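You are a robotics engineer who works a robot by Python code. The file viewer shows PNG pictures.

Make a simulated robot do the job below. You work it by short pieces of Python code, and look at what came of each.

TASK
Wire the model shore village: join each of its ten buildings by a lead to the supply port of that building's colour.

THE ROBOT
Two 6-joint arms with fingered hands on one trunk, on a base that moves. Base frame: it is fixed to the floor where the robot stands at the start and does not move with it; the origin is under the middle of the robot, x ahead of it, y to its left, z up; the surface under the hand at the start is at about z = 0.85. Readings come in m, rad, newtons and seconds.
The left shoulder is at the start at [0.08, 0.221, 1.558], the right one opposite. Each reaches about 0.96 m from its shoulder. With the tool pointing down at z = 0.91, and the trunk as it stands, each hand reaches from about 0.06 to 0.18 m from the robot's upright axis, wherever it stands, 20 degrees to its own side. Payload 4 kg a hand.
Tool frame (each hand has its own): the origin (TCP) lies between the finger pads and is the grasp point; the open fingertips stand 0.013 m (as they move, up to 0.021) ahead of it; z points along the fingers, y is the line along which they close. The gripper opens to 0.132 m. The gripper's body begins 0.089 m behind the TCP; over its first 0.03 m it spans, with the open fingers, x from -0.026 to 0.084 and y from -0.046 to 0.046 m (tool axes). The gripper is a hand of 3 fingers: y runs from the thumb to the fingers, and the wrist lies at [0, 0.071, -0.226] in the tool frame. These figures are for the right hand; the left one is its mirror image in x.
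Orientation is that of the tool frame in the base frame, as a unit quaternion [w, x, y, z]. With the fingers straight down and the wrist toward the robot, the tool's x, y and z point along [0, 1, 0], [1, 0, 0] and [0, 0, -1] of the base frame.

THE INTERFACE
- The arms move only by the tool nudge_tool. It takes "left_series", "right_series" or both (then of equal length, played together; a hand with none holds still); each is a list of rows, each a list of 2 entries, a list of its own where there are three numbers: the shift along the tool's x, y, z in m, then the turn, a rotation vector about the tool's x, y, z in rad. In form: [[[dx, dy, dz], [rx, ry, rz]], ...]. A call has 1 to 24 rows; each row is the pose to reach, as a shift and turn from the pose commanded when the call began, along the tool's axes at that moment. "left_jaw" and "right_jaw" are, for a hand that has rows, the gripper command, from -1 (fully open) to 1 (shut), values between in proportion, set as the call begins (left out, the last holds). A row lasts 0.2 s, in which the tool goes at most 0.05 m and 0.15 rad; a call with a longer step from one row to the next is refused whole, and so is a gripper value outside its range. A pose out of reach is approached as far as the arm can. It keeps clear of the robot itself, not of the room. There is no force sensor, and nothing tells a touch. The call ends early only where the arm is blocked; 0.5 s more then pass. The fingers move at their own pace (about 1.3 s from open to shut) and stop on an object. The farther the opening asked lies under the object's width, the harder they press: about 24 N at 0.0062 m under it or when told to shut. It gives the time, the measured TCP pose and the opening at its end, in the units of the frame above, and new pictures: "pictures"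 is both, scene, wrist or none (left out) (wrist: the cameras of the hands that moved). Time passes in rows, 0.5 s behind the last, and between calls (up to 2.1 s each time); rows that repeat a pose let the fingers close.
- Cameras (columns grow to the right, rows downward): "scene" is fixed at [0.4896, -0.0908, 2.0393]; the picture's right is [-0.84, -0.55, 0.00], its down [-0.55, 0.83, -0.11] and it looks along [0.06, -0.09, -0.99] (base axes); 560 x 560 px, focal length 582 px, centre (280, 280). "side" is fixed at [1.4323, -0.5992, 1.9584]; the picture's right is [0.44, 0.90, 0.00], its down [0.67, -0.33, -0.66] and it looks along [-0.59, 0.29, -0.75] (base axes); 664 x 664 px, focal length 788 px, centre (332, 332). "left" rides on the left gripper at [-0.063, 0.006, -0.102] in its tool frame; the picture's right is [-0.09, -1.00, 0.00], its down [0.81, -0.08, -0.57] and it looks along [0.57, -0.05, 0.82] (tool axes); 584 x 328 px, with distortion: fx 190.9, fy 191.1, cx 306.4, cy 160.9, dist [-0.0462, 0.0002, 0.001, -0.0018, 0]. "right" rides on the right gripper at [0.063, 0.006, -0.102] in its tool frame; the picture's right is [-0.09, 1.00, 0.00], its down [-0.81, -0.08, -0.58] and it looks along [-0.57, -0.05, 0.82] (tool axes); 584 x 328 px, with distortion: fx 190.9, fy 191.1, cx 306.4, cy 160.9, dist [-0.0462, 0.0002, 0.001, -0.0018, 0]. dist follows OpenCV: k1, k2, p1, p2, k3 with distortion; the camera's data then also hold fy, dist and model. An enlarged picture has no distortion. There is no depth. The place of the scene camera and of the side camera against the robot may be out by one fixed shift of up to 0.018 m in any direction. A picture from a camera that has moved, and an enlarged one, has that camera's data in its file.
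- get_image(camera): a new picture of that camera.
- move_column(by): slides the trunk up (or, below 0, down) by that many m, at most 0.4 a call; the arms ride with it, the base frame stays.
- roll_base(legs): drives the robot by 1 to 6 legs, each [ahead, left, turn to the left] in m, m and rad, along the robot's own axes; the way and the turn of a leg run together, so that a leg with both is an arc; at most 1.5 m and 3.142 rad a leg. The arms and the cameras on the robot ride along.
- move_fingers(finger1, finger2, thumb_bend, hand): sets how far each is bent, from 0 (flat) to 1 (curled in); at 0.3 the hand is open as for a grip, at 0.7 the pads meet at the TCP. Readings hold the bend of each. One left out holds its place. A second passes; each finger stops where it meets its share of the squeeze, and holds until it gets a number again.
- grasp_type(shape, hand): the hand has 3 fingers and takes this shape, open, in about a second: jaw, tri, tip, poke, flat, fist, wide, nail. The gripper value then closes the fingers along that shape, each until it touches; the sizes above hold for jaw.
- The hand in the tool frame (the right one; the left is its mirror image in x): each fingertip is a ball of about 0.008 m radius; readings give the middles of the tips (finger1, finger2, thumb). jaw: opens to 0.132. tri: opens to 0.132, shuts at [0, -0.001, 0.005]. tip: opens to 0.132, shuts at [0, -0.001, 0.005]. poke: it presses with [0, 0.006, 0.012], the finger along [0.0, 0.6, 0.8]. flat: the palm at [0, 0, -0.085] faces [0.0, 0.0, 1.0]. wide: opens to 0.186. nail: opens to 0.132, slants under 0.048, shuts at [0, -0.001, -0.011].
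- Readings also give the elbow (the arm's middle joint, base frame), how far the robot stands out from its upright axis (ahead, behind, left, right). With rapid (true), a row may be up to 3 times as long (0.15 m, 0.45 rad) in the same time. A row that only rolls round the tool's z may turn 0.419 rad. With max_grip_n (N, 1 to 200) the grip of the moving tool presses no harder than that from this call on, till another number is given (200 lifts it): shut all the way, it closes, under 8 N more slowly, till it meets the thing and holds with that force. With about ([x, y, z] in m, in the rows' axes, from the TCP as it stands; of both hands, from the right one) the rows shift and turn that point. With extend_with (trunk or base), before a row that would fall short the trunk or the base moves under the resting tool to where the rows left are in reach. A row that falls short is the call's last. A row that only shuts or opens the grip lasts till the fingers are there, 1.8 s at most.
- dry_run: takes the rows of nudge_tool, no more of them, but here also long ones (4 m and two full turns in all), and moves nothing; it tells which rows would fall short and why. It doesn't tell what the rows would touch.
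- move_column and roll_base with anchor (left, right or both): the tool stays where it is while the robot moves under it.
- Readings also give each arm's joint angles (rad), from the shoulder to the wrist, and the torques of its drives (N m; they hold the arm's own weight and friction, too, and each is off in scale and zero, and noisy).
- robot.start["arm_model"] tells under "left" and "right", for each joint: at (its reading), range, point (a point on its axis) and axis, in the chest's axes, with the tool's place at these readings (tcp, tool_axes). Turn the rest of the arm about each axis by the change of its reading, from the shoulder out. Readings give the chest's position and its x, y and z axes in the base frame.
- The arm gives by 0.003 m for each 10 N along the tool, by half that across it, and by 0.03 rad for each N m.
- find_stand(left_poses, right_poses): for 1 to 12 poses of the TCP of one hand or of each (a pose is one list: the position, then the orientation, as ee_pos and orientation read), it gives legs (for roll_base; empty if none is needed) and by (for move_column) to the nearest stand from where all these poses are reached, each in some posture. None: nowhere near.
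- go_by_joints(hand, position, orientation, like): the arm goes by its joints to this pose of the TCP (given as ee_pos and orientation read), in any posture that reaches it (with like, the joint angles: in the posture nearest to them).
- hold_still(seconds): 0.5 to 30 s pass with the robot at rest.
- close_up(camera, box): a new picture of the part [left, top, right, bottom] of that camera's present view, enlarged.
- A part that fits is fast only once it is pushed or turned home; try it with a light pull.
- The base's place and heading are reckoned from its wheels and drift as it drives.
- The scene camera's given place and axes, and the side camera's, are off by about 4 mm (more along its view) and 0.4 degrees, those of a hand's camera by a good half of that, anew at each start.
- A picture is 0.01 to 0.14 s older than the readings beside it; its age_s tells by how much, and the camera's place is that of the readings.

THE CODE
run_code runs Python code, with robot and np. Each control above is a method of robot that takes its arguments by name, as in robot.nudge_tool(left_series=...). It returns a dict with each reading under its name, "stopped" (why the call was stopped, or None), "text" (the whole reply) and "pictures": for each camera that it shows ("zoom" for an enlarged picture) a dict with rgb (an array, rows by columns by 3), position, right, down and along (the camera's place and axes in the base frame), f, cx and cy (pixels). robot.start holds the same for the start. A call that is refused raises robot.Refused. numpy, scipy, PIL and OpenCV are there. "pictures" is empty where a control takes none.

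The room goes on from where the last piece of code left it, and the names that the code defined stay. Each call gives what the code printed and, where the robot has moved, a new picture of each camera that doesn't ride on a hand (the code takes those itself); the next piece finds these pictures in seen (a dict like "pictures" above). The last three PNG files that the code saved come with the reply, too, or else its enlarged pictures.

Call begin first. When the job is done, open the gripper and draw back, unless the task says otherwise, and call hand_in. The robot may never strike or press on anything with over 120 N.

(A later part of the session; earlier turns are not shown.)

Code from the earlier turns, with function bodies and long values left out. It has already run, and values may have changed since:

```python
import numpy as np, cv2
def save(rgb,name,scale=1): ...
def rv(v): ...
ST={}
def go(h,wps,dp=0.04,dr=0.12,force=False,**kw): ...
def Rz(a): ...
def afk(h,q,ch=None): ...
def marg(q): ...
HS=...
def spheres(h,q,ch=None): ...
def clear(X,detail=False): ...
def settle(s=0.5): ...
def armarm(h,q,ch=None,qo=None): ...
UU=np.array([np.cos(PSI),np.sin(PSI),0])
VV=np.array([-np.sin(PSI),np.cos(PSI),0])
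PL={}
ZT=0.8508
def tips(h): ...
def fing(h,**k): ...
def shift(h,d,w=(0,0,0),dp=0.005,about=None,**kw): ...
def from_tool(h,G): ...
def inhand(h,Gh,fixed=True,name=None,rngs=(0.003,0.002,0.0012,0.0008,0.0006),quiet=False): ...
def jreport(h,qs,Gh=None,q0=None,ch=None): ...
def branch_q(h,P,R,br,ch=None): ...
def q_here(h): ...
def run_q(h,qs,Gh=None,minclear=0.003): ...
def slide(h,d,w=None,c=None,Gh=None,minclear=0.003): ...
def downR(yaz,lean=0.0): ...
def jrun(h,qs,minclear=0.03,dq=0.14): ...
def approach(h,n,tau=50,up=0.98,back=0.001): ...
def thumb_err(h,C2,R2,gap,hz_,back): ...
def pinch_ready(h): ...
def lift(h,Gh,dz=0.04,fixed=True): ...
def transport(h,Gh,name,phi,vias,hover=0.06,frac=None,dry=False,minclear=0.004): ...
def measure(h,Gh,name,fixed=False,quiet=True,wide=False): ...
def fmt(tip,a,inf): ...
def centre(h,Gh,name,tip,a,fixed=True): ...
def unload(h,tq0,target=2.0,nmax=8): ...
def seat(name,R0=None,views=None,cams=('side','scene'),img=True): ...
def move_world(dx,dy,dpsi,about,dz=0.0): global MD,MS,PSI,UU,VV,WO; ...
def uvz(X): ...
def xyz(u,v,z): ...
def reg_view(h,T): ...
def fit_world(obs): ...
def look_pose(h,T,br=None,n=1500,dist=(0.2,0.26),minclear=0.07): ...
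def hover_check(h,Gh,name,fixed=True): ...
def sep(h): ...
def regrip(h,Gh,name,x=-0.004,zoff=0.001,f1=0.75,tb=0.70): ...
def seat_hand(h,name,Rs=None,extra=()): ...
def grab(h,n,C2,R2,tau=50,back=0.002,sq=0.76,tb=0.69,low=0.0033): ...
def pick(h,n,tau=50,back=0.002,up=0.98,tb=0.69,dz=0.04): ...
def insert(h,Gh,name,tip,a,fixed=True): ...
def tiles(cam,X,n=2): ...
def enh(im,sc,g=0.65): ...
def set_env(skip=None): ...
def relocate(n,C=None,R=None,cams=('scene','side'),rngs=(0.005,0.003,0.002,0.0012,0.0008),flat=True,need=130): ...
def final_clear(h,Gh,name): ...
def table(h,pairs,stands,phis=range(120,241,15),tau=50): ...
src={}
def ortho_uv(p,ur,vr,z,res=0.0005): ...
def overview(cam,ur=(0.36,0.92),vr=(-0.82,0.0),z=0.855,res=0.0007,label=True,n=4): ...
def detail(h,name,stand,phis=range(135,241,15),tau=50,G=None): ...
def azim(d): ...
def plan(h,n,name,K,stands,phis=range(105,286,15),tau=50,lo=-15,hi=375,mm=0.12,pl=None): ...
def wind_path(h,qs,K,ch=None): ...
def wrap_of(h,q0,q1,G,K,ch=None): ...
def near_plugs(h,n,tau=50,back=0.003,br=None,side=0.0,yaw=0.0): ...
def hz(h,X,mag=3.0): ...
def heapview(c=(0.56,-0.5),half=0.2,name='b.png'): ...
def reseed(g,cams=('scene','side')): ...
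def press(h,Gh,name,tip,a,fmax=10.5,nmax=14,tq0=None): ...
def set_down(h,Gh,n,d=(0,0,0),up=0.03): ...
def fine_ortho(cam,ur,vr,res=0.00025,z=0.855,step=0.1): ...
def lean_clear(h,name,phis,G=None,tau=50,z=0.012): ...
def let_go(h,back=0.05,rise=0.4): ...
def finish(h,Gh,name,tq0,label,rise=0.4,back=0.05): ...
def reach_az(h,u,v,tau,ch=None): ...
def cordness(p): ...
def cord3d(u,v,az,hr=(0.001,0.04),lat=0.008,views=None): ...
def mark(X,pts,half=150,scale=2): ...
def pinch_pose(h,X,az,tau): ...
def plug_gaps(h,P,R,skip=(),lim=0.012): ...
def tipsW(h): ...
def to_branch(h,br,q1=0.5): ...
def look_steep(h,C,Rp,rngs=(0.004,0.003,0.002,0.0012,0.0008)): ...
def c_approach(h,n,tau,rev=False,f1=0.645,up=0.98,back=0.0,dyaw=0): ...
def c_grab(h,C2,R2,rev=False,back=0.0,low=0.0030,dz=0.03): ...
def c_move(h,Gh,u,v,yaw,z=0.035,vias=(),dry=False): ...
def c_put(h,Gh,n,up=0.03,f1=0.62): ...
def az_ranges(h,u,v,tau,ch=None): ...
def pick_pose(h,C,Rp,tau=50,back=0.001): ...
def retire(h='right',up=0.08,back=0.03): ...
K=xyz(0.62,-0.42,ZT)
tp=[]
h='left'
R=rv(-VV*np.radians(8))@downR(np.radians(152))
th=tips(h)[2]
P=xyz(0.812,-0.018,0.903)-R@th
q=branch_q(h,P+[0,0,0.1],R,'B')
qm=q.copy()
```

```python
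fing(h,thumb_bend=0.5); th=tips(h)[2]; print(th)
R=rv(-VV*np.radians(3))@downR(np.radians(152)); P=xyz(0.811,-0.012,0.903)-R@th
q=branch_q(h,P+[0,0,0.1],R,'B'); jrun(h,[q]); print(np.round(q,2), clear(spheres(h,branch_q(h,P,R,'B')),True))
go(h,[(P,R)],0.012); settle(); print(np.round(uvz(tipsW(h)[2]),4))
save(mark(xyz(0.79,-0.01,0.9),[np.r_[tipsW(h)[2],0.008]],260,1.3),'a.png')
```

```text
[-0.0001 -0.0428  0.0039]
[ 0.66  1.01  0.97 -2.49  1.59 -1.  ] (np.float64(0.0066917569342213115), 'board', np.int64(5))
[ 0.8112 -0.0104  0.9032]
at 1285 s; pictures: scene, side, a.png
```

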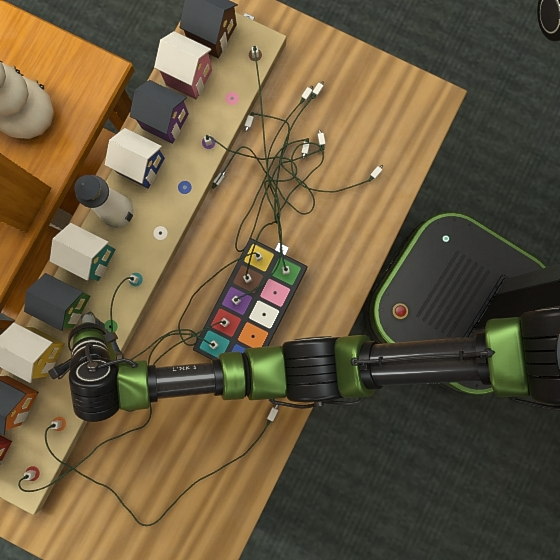

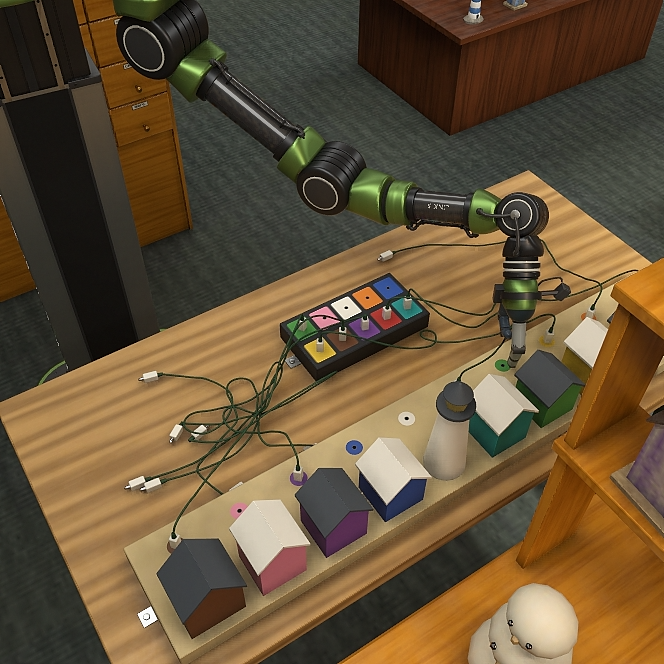

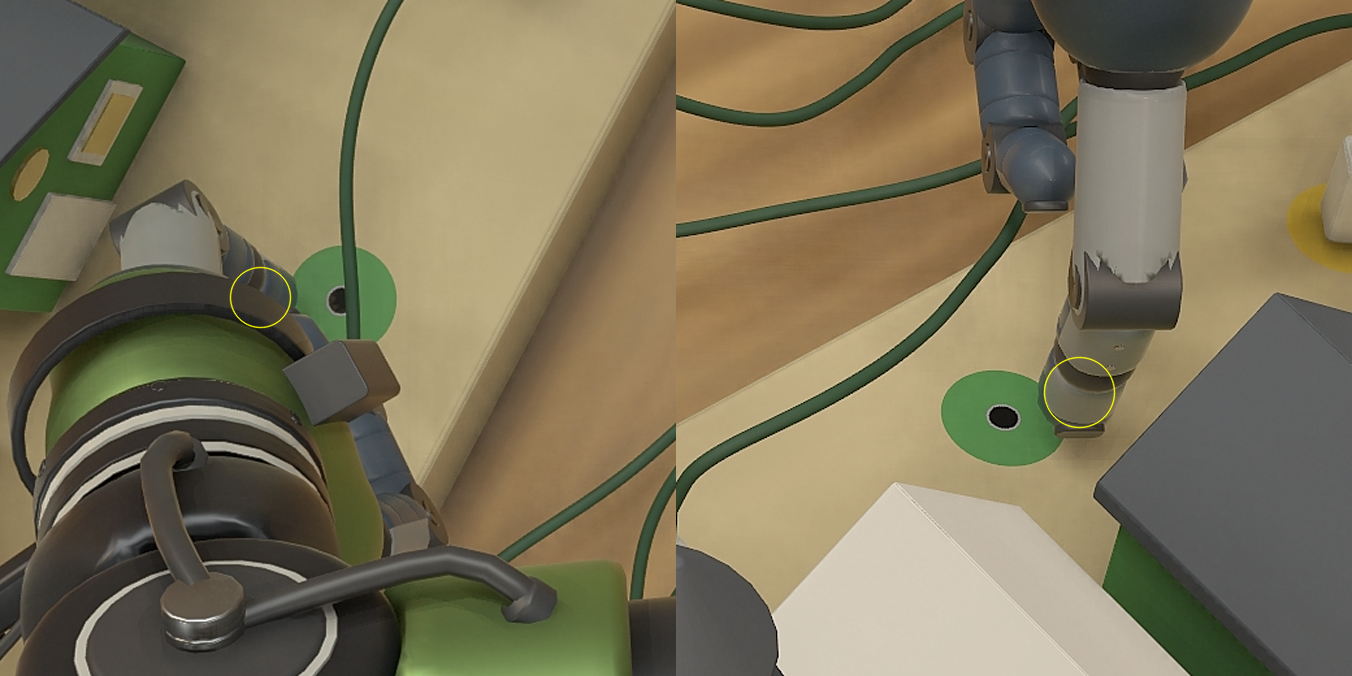

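```python
shift(h,-0.05*UU,dp=0.008); shift(h,-0.055*UU-0.01*VV-[0,0,0.003],dp=0.008); settle()
a=mark(xyz(0.74,-0.02,0.9),[],270,1.1)
shift(h,0.055*UU+0.02*VV+[0,0,0.003],dp=0.008); settle()
save(np.vstack([a,mark(xyz(0.74,-0.02,0.9),[],270,1.1)]),'a.png')
```

```text
at 1292 s; pictures: scene, side, a.png
```

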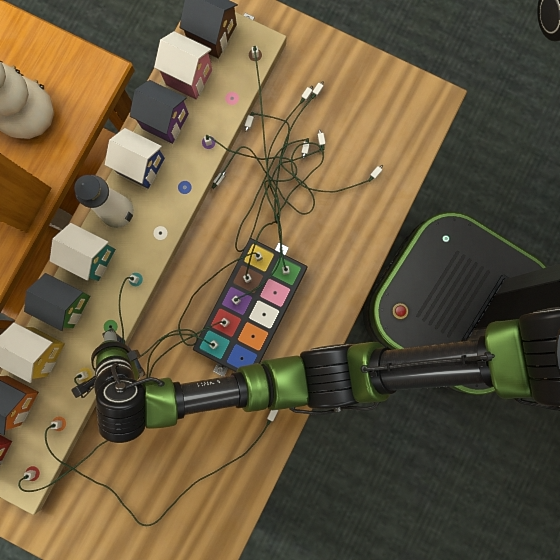

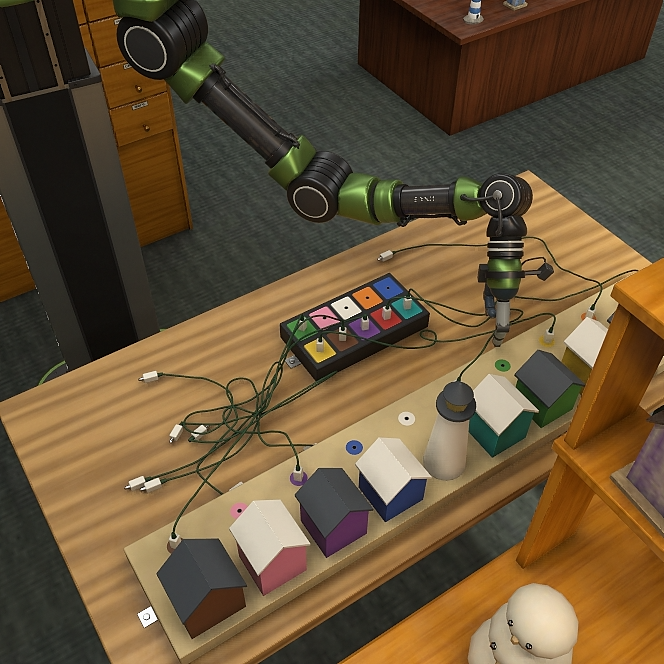

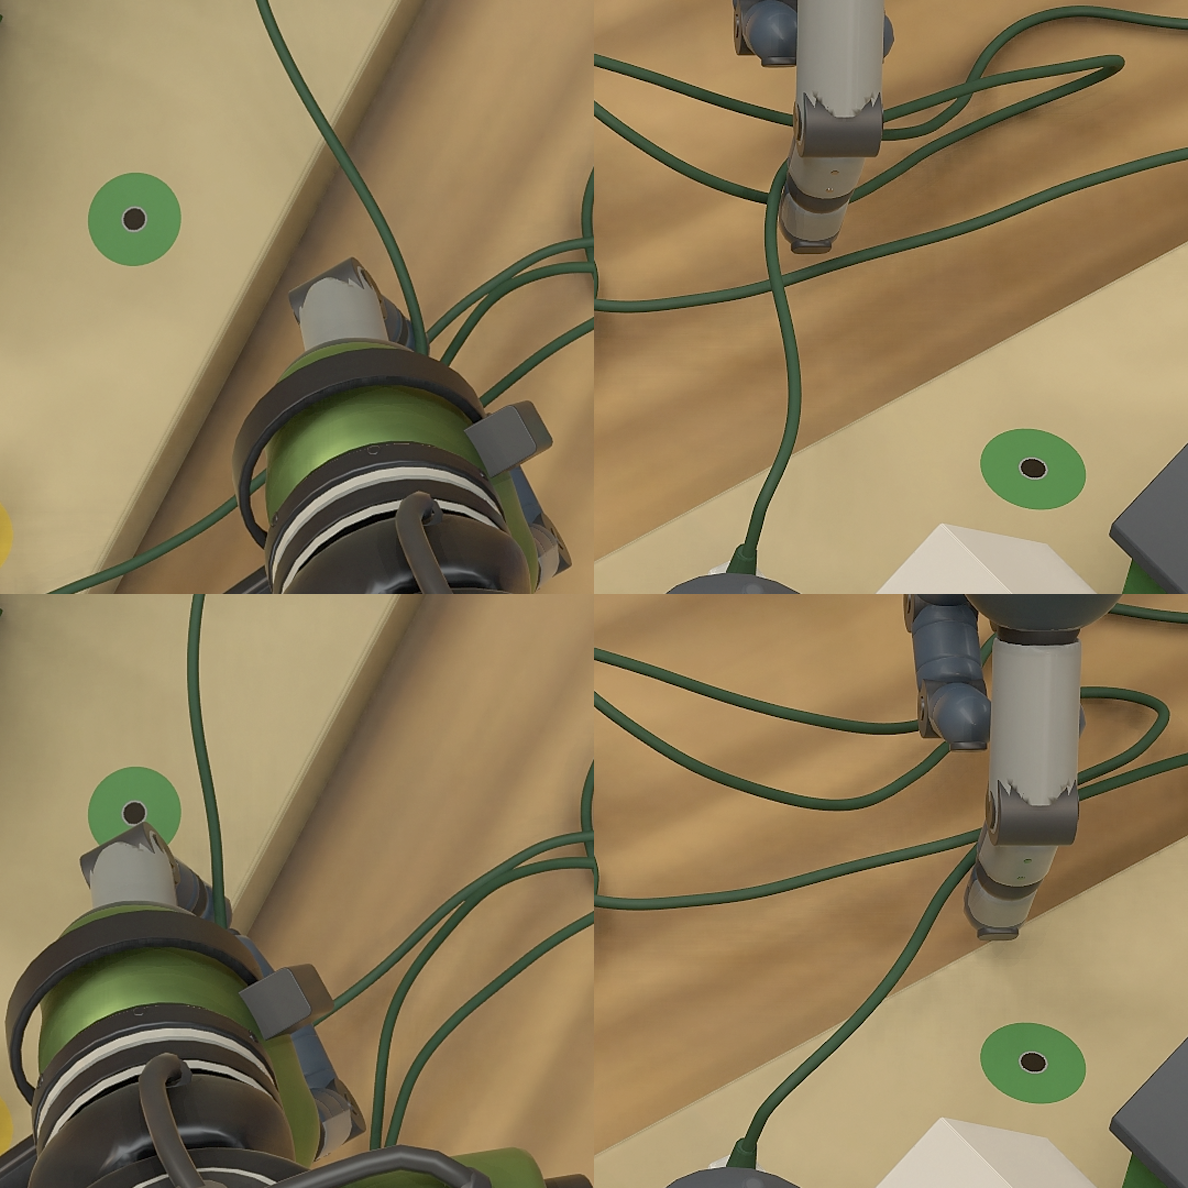

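```python
shift(h,0.04*UU+0.015*VV,dp=0.008); settle(); a=mark(xyz(0.76,-0.02,0.9),[],270,1.1)
shift(h,[0,0,0.10],dp=0.012); slide(h,-0.12*UU+0.2*VV+[0,0,0.02]); settle()
save(a,'b.png'); save(fine_ortho('scene',(0.56,0.88),(-0.20,0.16),0.0004),'a.png')
```

```text
Traceback (most recent call last):
  File "code168", line 2, in <module>
    shift(h,[0,0,0.10],dp=0.012); slide(h,-0.12*UU+0.2*VV+[0,0,0.02]); settle()
                                  ~~~~~^^^^^^^^^^^^^^^^^^^^^^^^^^^^^^
RuntimeError: slide unreachable
at 1297 s; pictures: scene, side, 3024_zoom.png, 3025_zoom.png
```

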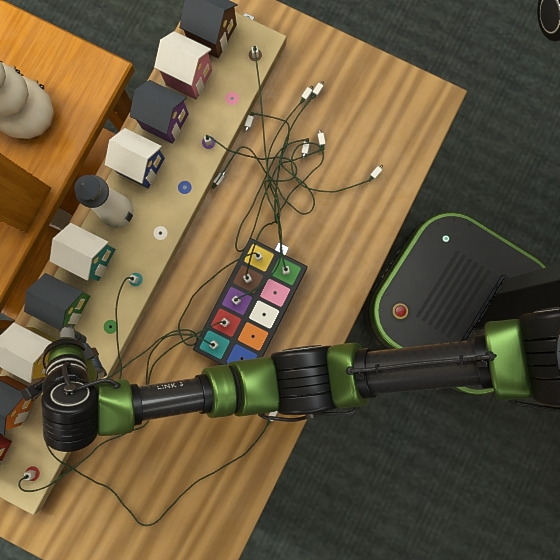

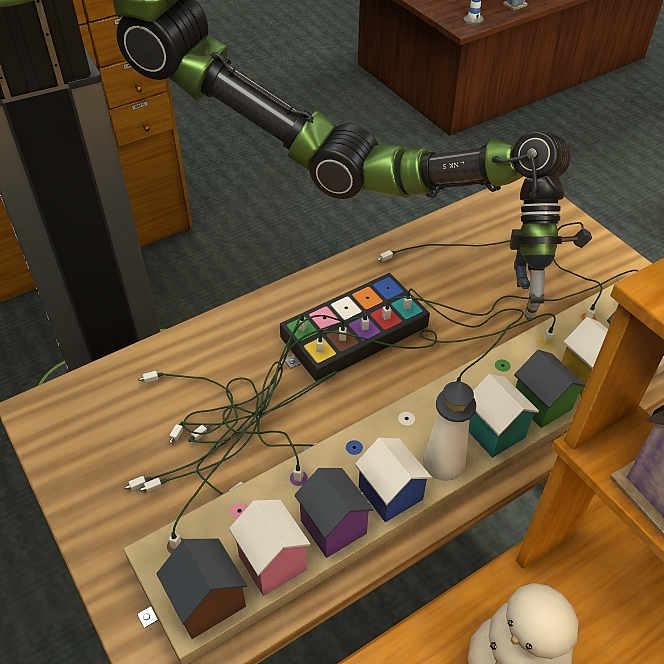

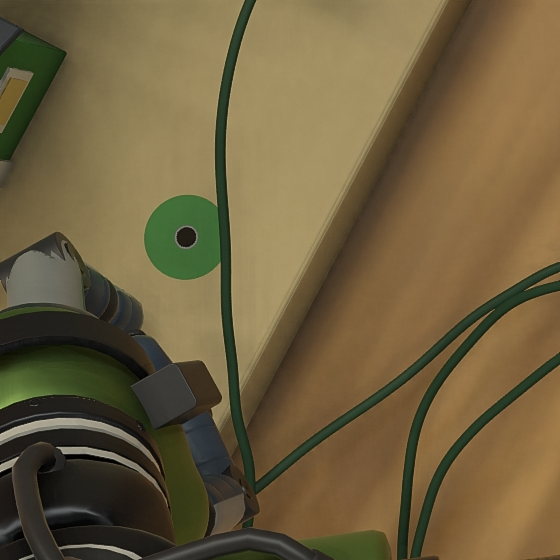

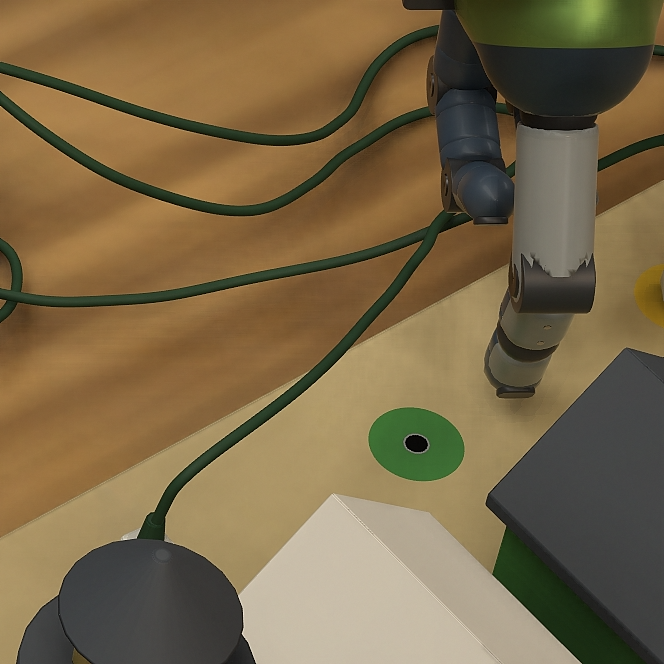

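```python
slide(h,-0.2*UU-0.05*VV+[0,0,0.03]); pinch_ready(h); print(ST['left_bend'])
X,s=cord3d(0.79,-0.025,125,hr=(0.055,0.1),lat=0.012); print(np.round(uvz(X),4),s)
relocate('F1')
for dy in(0,-6):
  for dz in(0,0.04,0.12):
    P,R=pick_pose(h,PL['F1'][0],Rz(np.radians(dy))@PL['F1'][1],48,0.003); q=branch_q(h,P+[0,0,dz],R,'B'); print(dy,dz,np.round(q,2),round(marg(q),2),round(armarm(h,q),2),np.round(clear(spheres(h,q))[14:],3))
detail(h,'s_green',None,range(150,231,15),tau=48)
```

```text
[0.6, 1.0, 0.68]
[ 0.7775 -0.0276  0.9269] 0.616225439117483
F1 uvz [ 0.4646 -0.5423  0.8571] yaw(uv) -103.8 pitch,roll [ 0.7 -0.2] {0: (152, 202), 1: (181, 211)}
0 0 [-0.16 -0.11  2.17 -2.77  1.39  0.82] 0.09 0.37 [0.024 0.056 0.095 0.111 0.167 0.123 0.1   0.103 0.331 0.241]
0 0.04 [-0.16 -0.06  2.25 -2.77  1.51  0.87] 0.09 0.36 [0.064 0.096 0.135 0.141 0.15  0.117 0.113 0.133 0.327 0.232]
0 0.12 [-0.16  0.09  2.37 -2.77  1.76  0.96] 0.09 0.35 [0.144 0.176 0.199 0.207 0.101 0.106 0.145 0.195 0.319 0.209]
-6 0 [-0.14 -0.07  2.13 -2.69  1.43  0.72] 0.17 0.37 [0.024 0.056 0.095 0.103 0.152 0.11  0.092 0.103 0.328 0.233]
-6 0.04 [-0.14 -0.02  2.21 -2.7   1.54  0.77] 0.16 0.36 [0.064 0.096 0.135 0.133 0.136 0.106 0.107 0.134 0.325 0.225]
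-6 0.12 [-0.14  0.12  2.32 -2.69  1.78  0.89] 0.17 0.35 [0.144 0.176 0.197 0.201 0.091 0.099 0.143 0.187 0.317 0.204]
  150 none none
  165 | A [ 0.77  0.77  0.9   1.19 -1.63  0.95] m0.38 | B [ 0.77  0.77  0.9  -1.95  1.63 -2.19] m0.38 {}
  180 | A [ 0.73  0.61  1.19  1.13 -1.41  1.18] m0.60 | B [ 0.73  0.61  1.19 -2.01  1.41 -1.96] m0.60 {}
  195 | A [ 0.67  0.5   1.36  0.98 -1.17  1.4 ] m0.84 | B [ 0.67  0.5   1.36 -2.16  1.17 -1.74] m0.70 {}
  210 | A [ 0.58  0.44  1.46  0.73 -0.94  1.68] m1.01 | B [ 0.58  0.44  1.46 -2.41  0.94 -1.46] m0.45 {}
  225 | A [ 0.49  0.43  1.48  0.36 -0.77  2.07] m0.93 | B [ 0.49  0.43  1.48 -2.78  0.77 -1.07] m0.08 {'houses': (0.0185, 2)}
at 1308 s; pictures: scene, side, 3035_zoom.png, 3036_zoom.png, 3037_zoom.png
```

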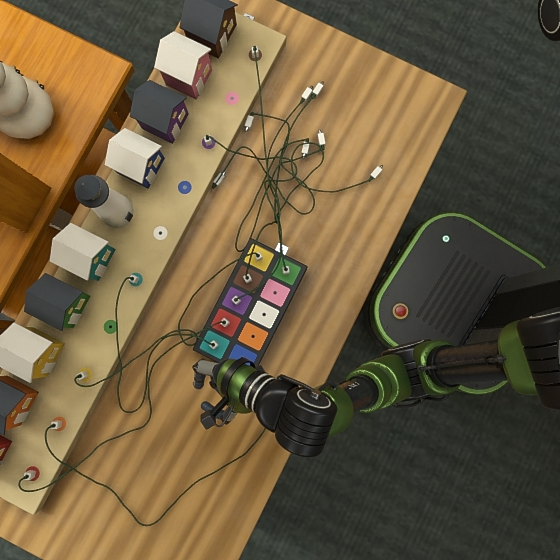

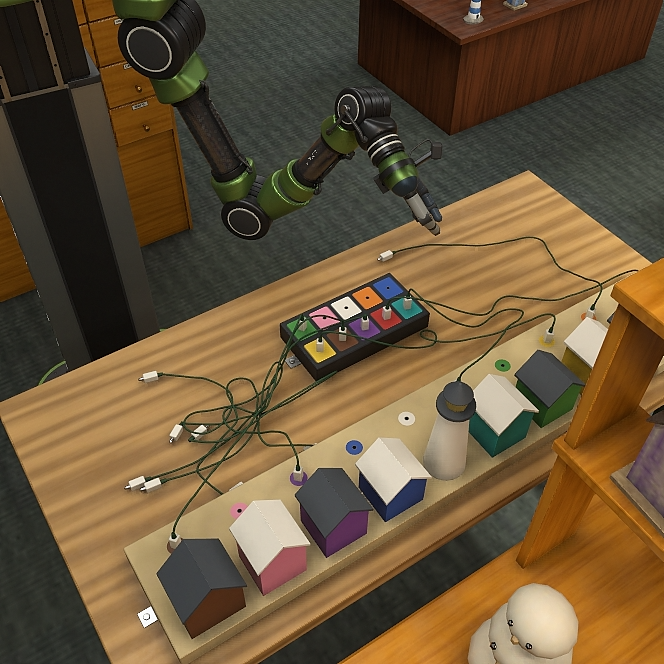

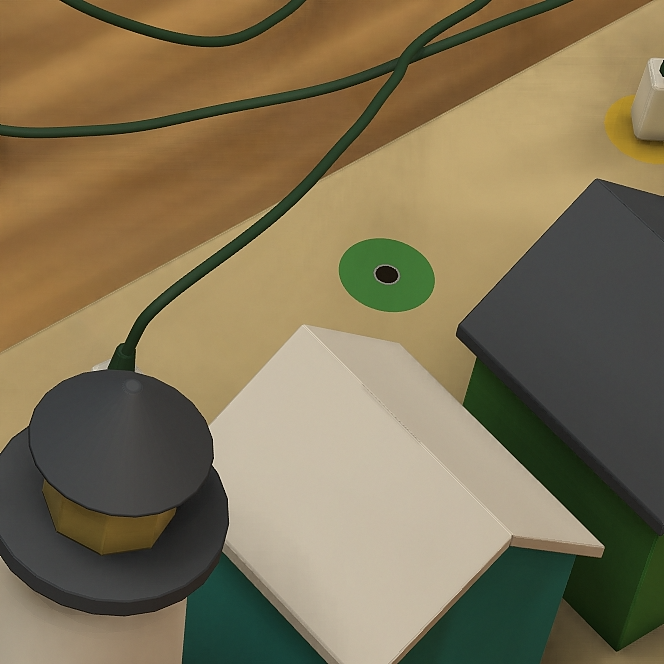

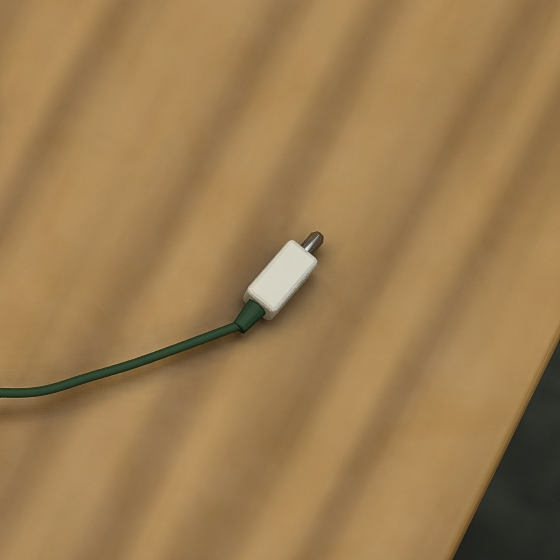

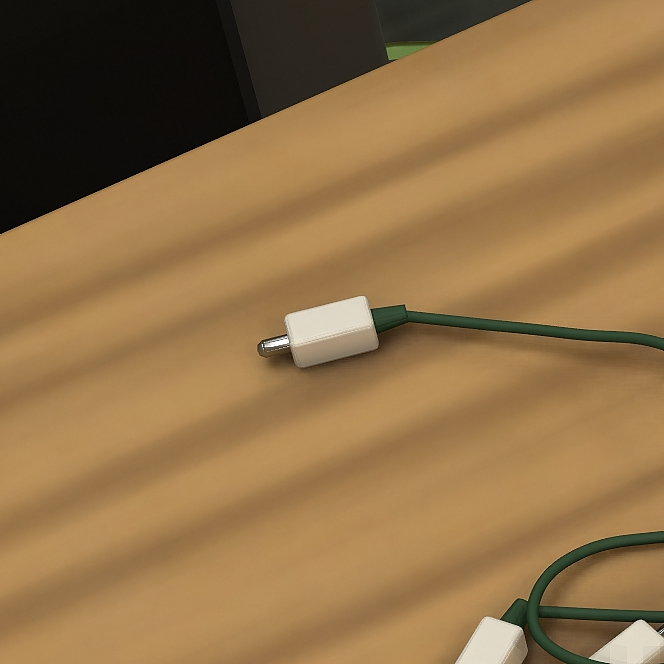

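```python
Gh=pick(h,'F1',tau=48,back=0.004,up=1.01,dz=0.05)
```

```text
Traceback (most recent call last):
  File "code170", line 1, in <module>
    Gh=pick(h,'F1',tau=48,back=0.004,up=1.01,dz=0.05)
RuntimeError: {'n': 28, 'margin': -0.123, 'clear': (0.0353, 'table', 0), 'plug': 9.0, 'armarm': 0.341, 'minq5': 1.49}
at 1310 s; pictures: scene, side
```

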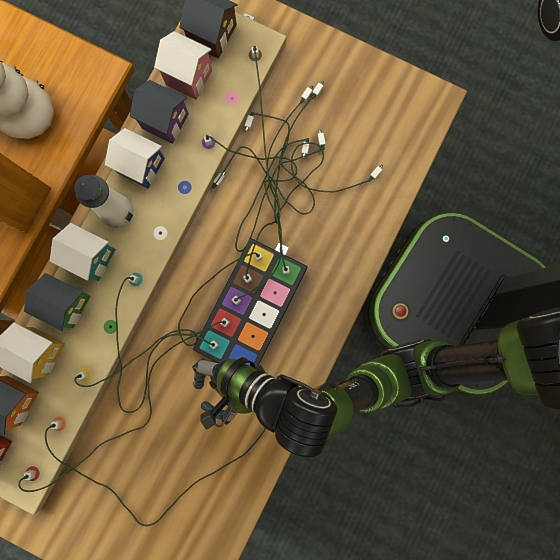

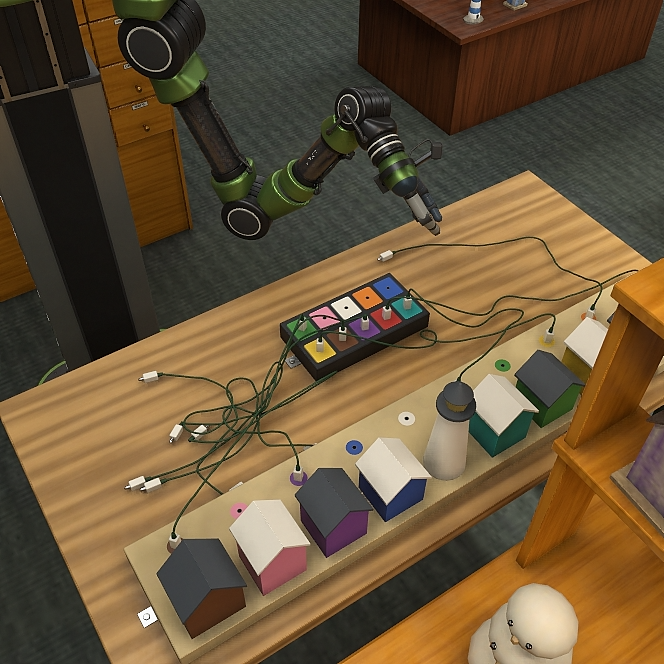

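```python
P,R=pick_pose(h,*PL['F1'],48,0.004); q=branch_q(h,P+[0,0,0.11],R,'B'); q0=q_here(h); qm=(q+q0)/2; qm[1]+=0.12; qm[2]-=0.05
rep=jreport(h,[qm,q],q0=q0); print(np.round(q0,2),rep)
lo=min((spheres(h,a+(b-a)*t)[:18,2]-HS[:,3]).min() for a,b in((q0,qm),(qm,q)) for t in np.linspace(0,1,10)); print('lowest',lo)
if rep['clear'][0]>0.04:
    jrun(h,[qm,q]); settle(); Gh=pick(h,'F1',tau=48,back=0.004,up=0.0,dz=0.05)
```

```text
[ 0.84  0.26  2.29 -2.47  1.6  -1.04] {'clear': (0.054, 'table', np.int64(18)), 'plug': (9.0,), 'armarm': 0.352, 'track': [[0.565, -0.01, 1.036], [0.589, -0.095, 1.02], [0.602, -0.2, 1.012], [0.601, -0.291, 1.012], [0.567, -0.382, 0.995], [0.524, -0.462, 0.984], [0.468, -0.539, 0.977]]}
lowest 0.9611377919197776
approach: fit-map [-0.6  1.4  0.2] [-0.1  0.5 -1. ] {0: (132, 149)} thumb [-2.8 17.2 16.1]
  last step [-1.1  0.1 -2.3] {0: (116, 133)}
  left over [-0.8  0.7 -1.1] {0: (119, 135)}
  closed [-0.0122  0.0112  0.0024  0.0005 -0.0113  0.0054] [0.7, 1.0, 0.7] 0.026
inhand [-6.9  1.4 10.4] turn vs last [ -0.4   0.2 -10.8] tips [ -4.  -12.2   4.9] [-5.7 13.8  4.3] {0: (78, 103)} O [0. 0. 0.] axis [-0.329 -0.944  0.007]
  lifted [-0.0116  0.0088  0.0011 -0.0001 -0.0125  0.0037] 0.0243
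inhand [-6.8 -0.7  7.9] turn vs last [1.8 0.9 4.3] tips [ -3.8 -11.1   4.7] [-4.1 13.2  3.2] {0: (81, 102), 1: (54, 66), 2: (89, 106)} O [ 0.1 -0.4  0.4] axis [-0.26  -0.966 -0.006]
at 1329 s; pictures: scene, side, a.png
```

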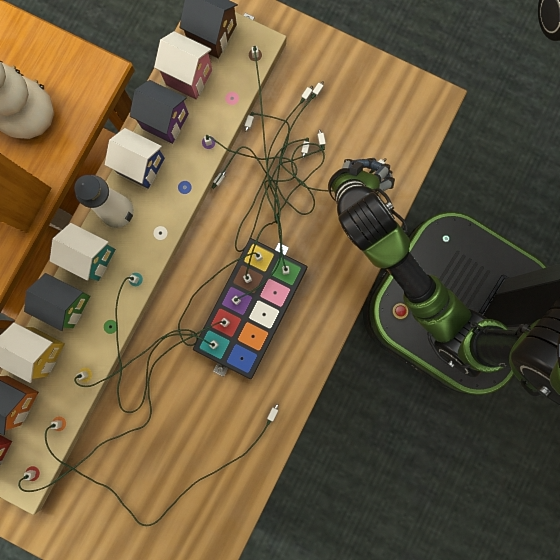

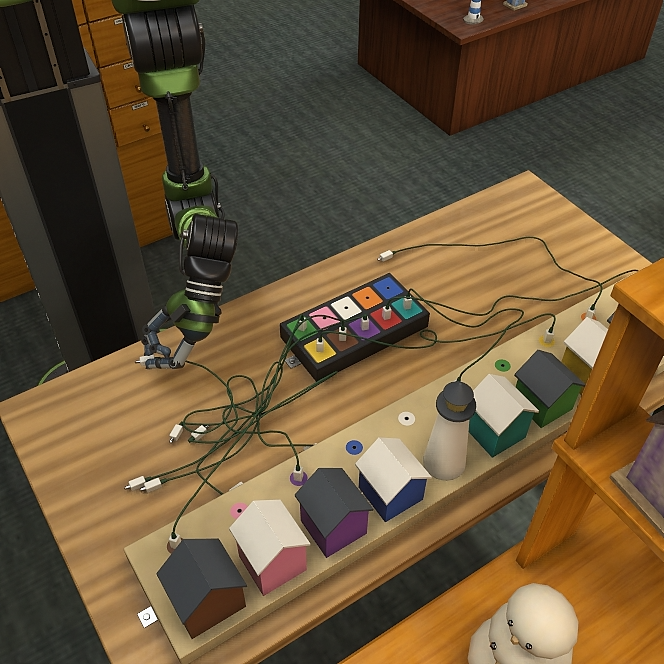

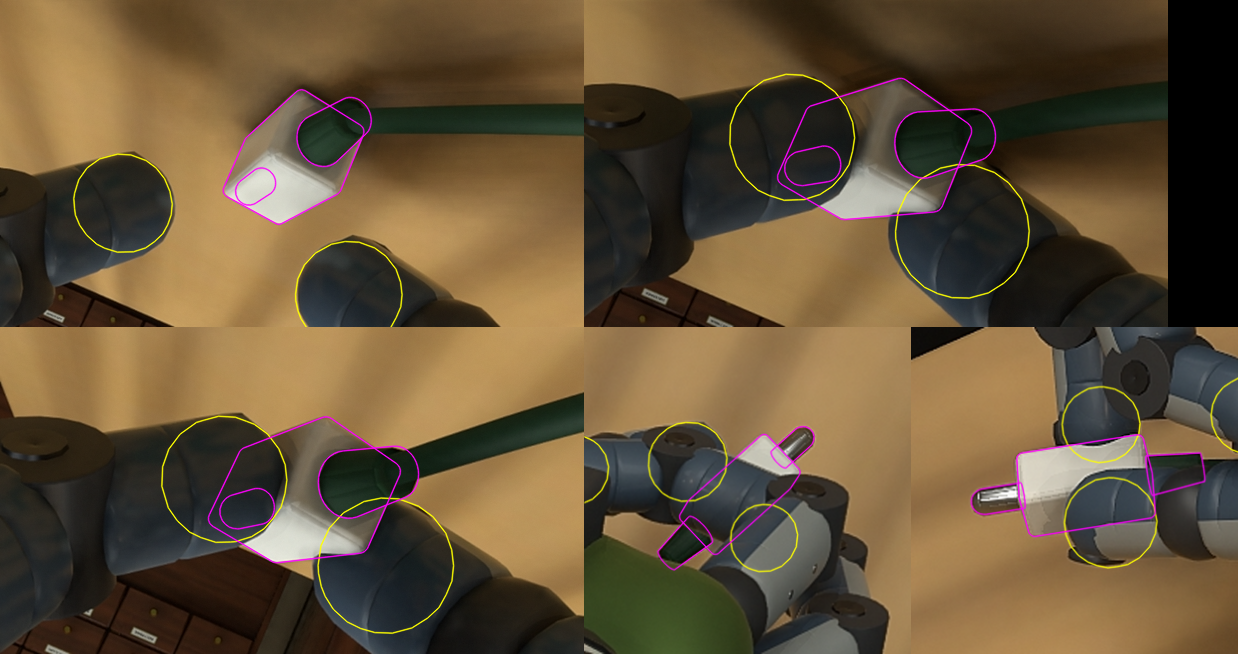

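```python
qs=transport(h,Gh,'s_green',190,[(0.50,-0.50,0.96),(0.58,-0.40,0.995),(0.66,-0.31,0.995),(0.71,-0.19,0.985),(0.76,-0.07,0.975)],frac=[0.1,0.45,0.8,1.0,1.0],dry=True)
tr=np.array([uvz(afk(h,q)[0]) for q in qs]); print(np.round(wind_path(h,qs,K)[::5]))
lo=[round(float((spheres(h,q)[:18,2]-HS[:,3]).min()),3) for q in qs[::4]]; print(lo)
k=int(np.argmax(tr[:,1]>-0.30))+1
run_q(h,qs[:k],Gh); settle(); print(sep(h),np.round(uvz(from_tool(h,Gh)[0]),3))
heapview((0.62,-0.42),0.22)
```

```text
transport True {'n': 39, 'margin': 0.111, 'clear': (0.0431, 'houses', 0), 'plug': 0.0375, 'armarm': 0.372, 'minq5': 1.29} [ 0.72  0.57  1.38 -2.04  1.29 -1.67]
[ 22.   5.   0. 128. 145. 140. 141. 145.]
[0.913, 0.954, 0.967, 0.981, 0.981, 0.982, 0.977, 0.97, 0.966, 0.95]
0.0243 [ 0.667 -0.292  0.995]
at 1334 s; pictures: scene, side, b.png
```

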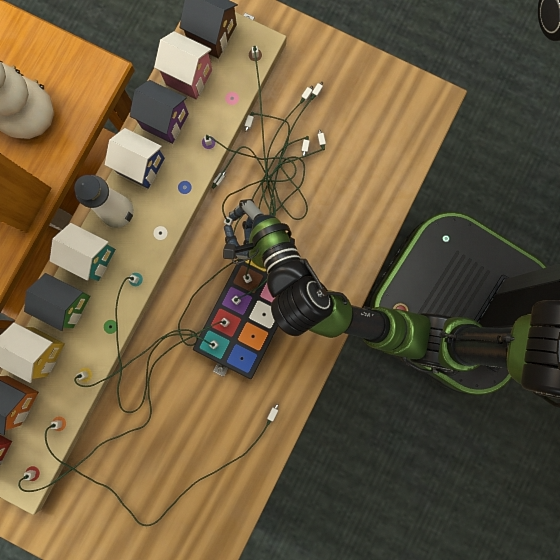

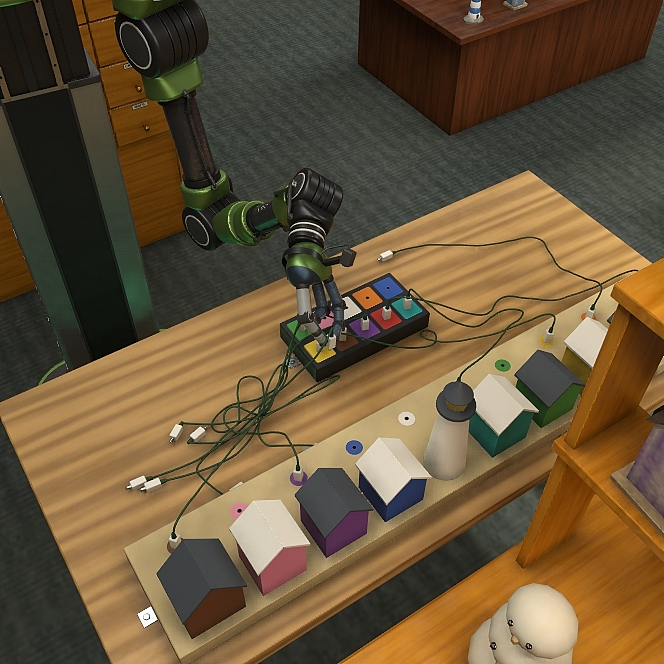

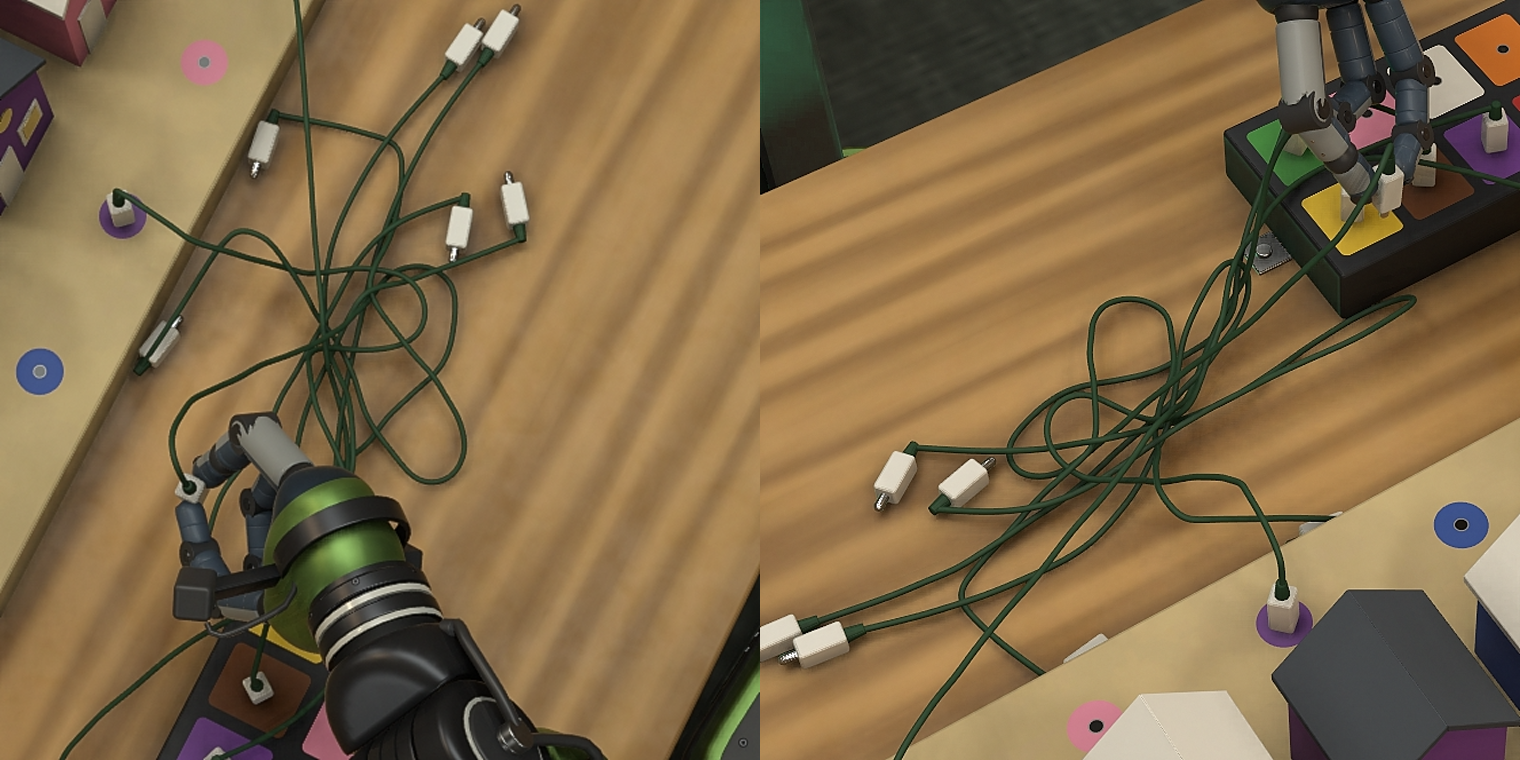

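```python
k2=int(np.argmax(tr[:,1]>-0.17))+1
run_q(h,qs[k:k2],Gh); settle(); print(sep(h),np.round(uvz(from_tool(h,Gh)[0]),3))
Gh,inf=inhand(h,Gh,fixed=False); heapview((0.65,-0.38),0.25)
```

```text
0.0243 [ 0.722 -0.154  0.98 ]
inhand [-6.1  0.9  7.4] turn vs last [-0.5 -7.2 -4.6] tips [ -3.2 -10.4   3.7] [-5.6 13.8  2.6] {0: (59, 93)} O [0. 0. 0.] axis [ 0.037  0.175 -0.984]
at 1337 s; pictures: scene, side, b.png
```

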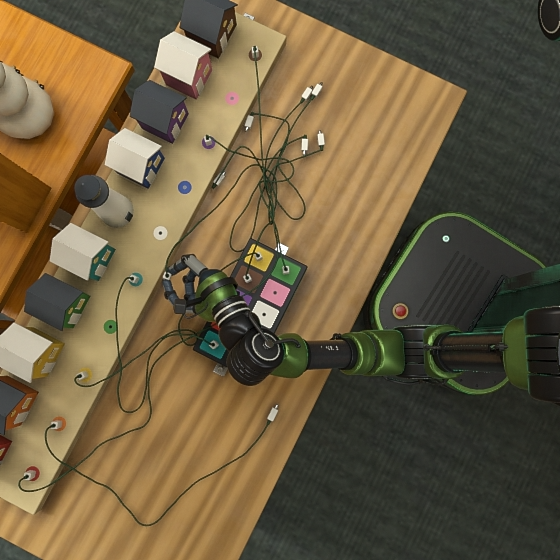

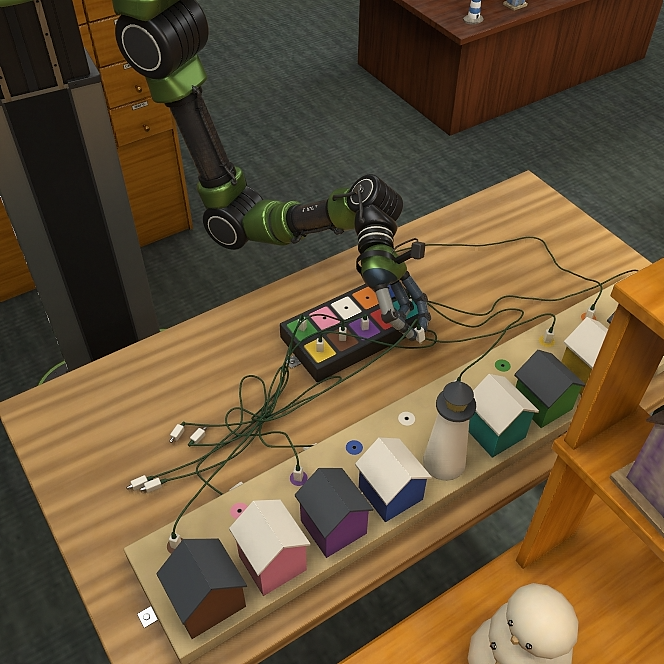

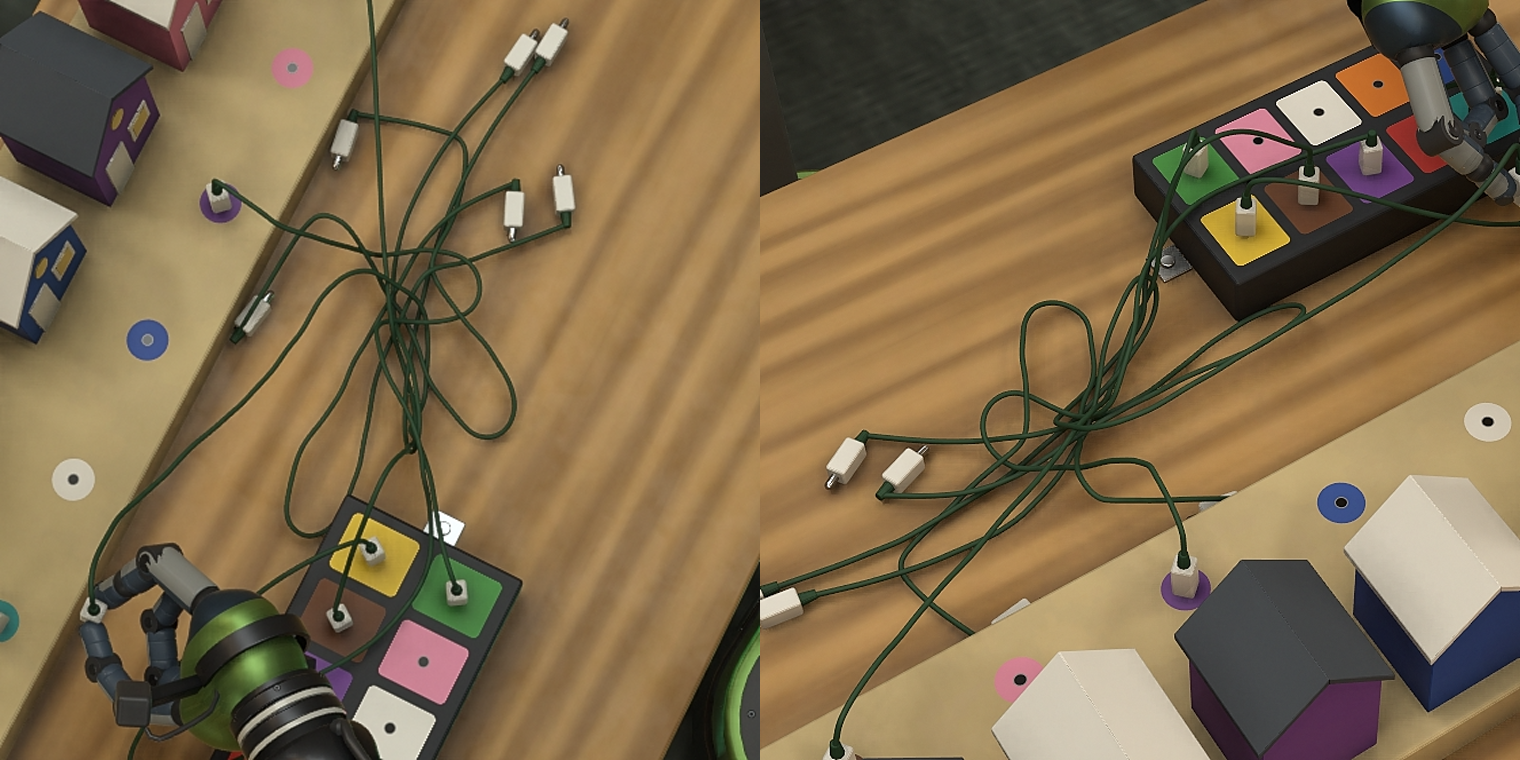

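```python
import inspect
heapview((0.68,-0.3),0.36)
```

```text
at 1337 s; pictures: b.png
```

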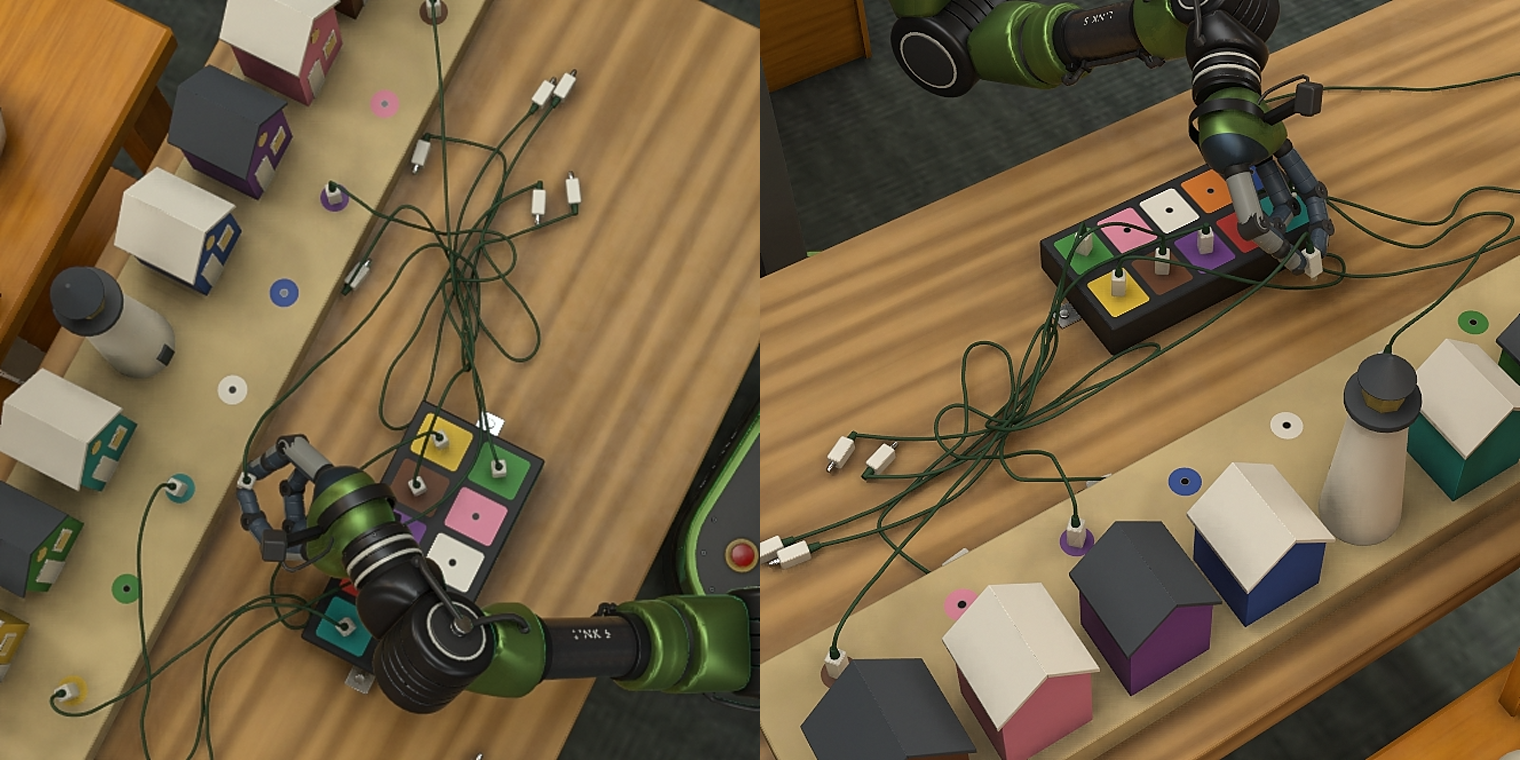

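```python
qs=transport(h,Gh,'s_green',190,[(0.76,-0.07,0.975)],frac=[1.0],dry=True)
print(len(qs))
for q in qs: 
    P,R=afk(h,q)[:2]; print(np.round(uvz(P+R@Gh[0]),3))
run_q(h,qs[:len(qs)//2],Gh); settle()
heapview((0.68,-0.3),0.36)
```

```text
transport True {'n': 9, 'margin': 0.666, 'clear': (0.0427, 'houses', 0), 'plug': 0.0375, 'armarm': 0.405, 'minq5': 1.23} [ 0.74  0.52  1.37 -1.87  1.23 -1.8 ]
9
[ 0.729 -0.137  0.978]
[ 0.736 -0.12   0.978]
[ 0.744 -0.103  0.977]
[ 0.752 -0.087  0.976]
[ 0.76  -0.07   0.975]
[ 0.769 -0.057  0.967]
[ 0.779 -0.043  0.96 ]
[ 0.788 -0.03   0.952]
[ 0.798 -0.017  0.945]
at 1339 s; pictures: scene, side, b.png
```

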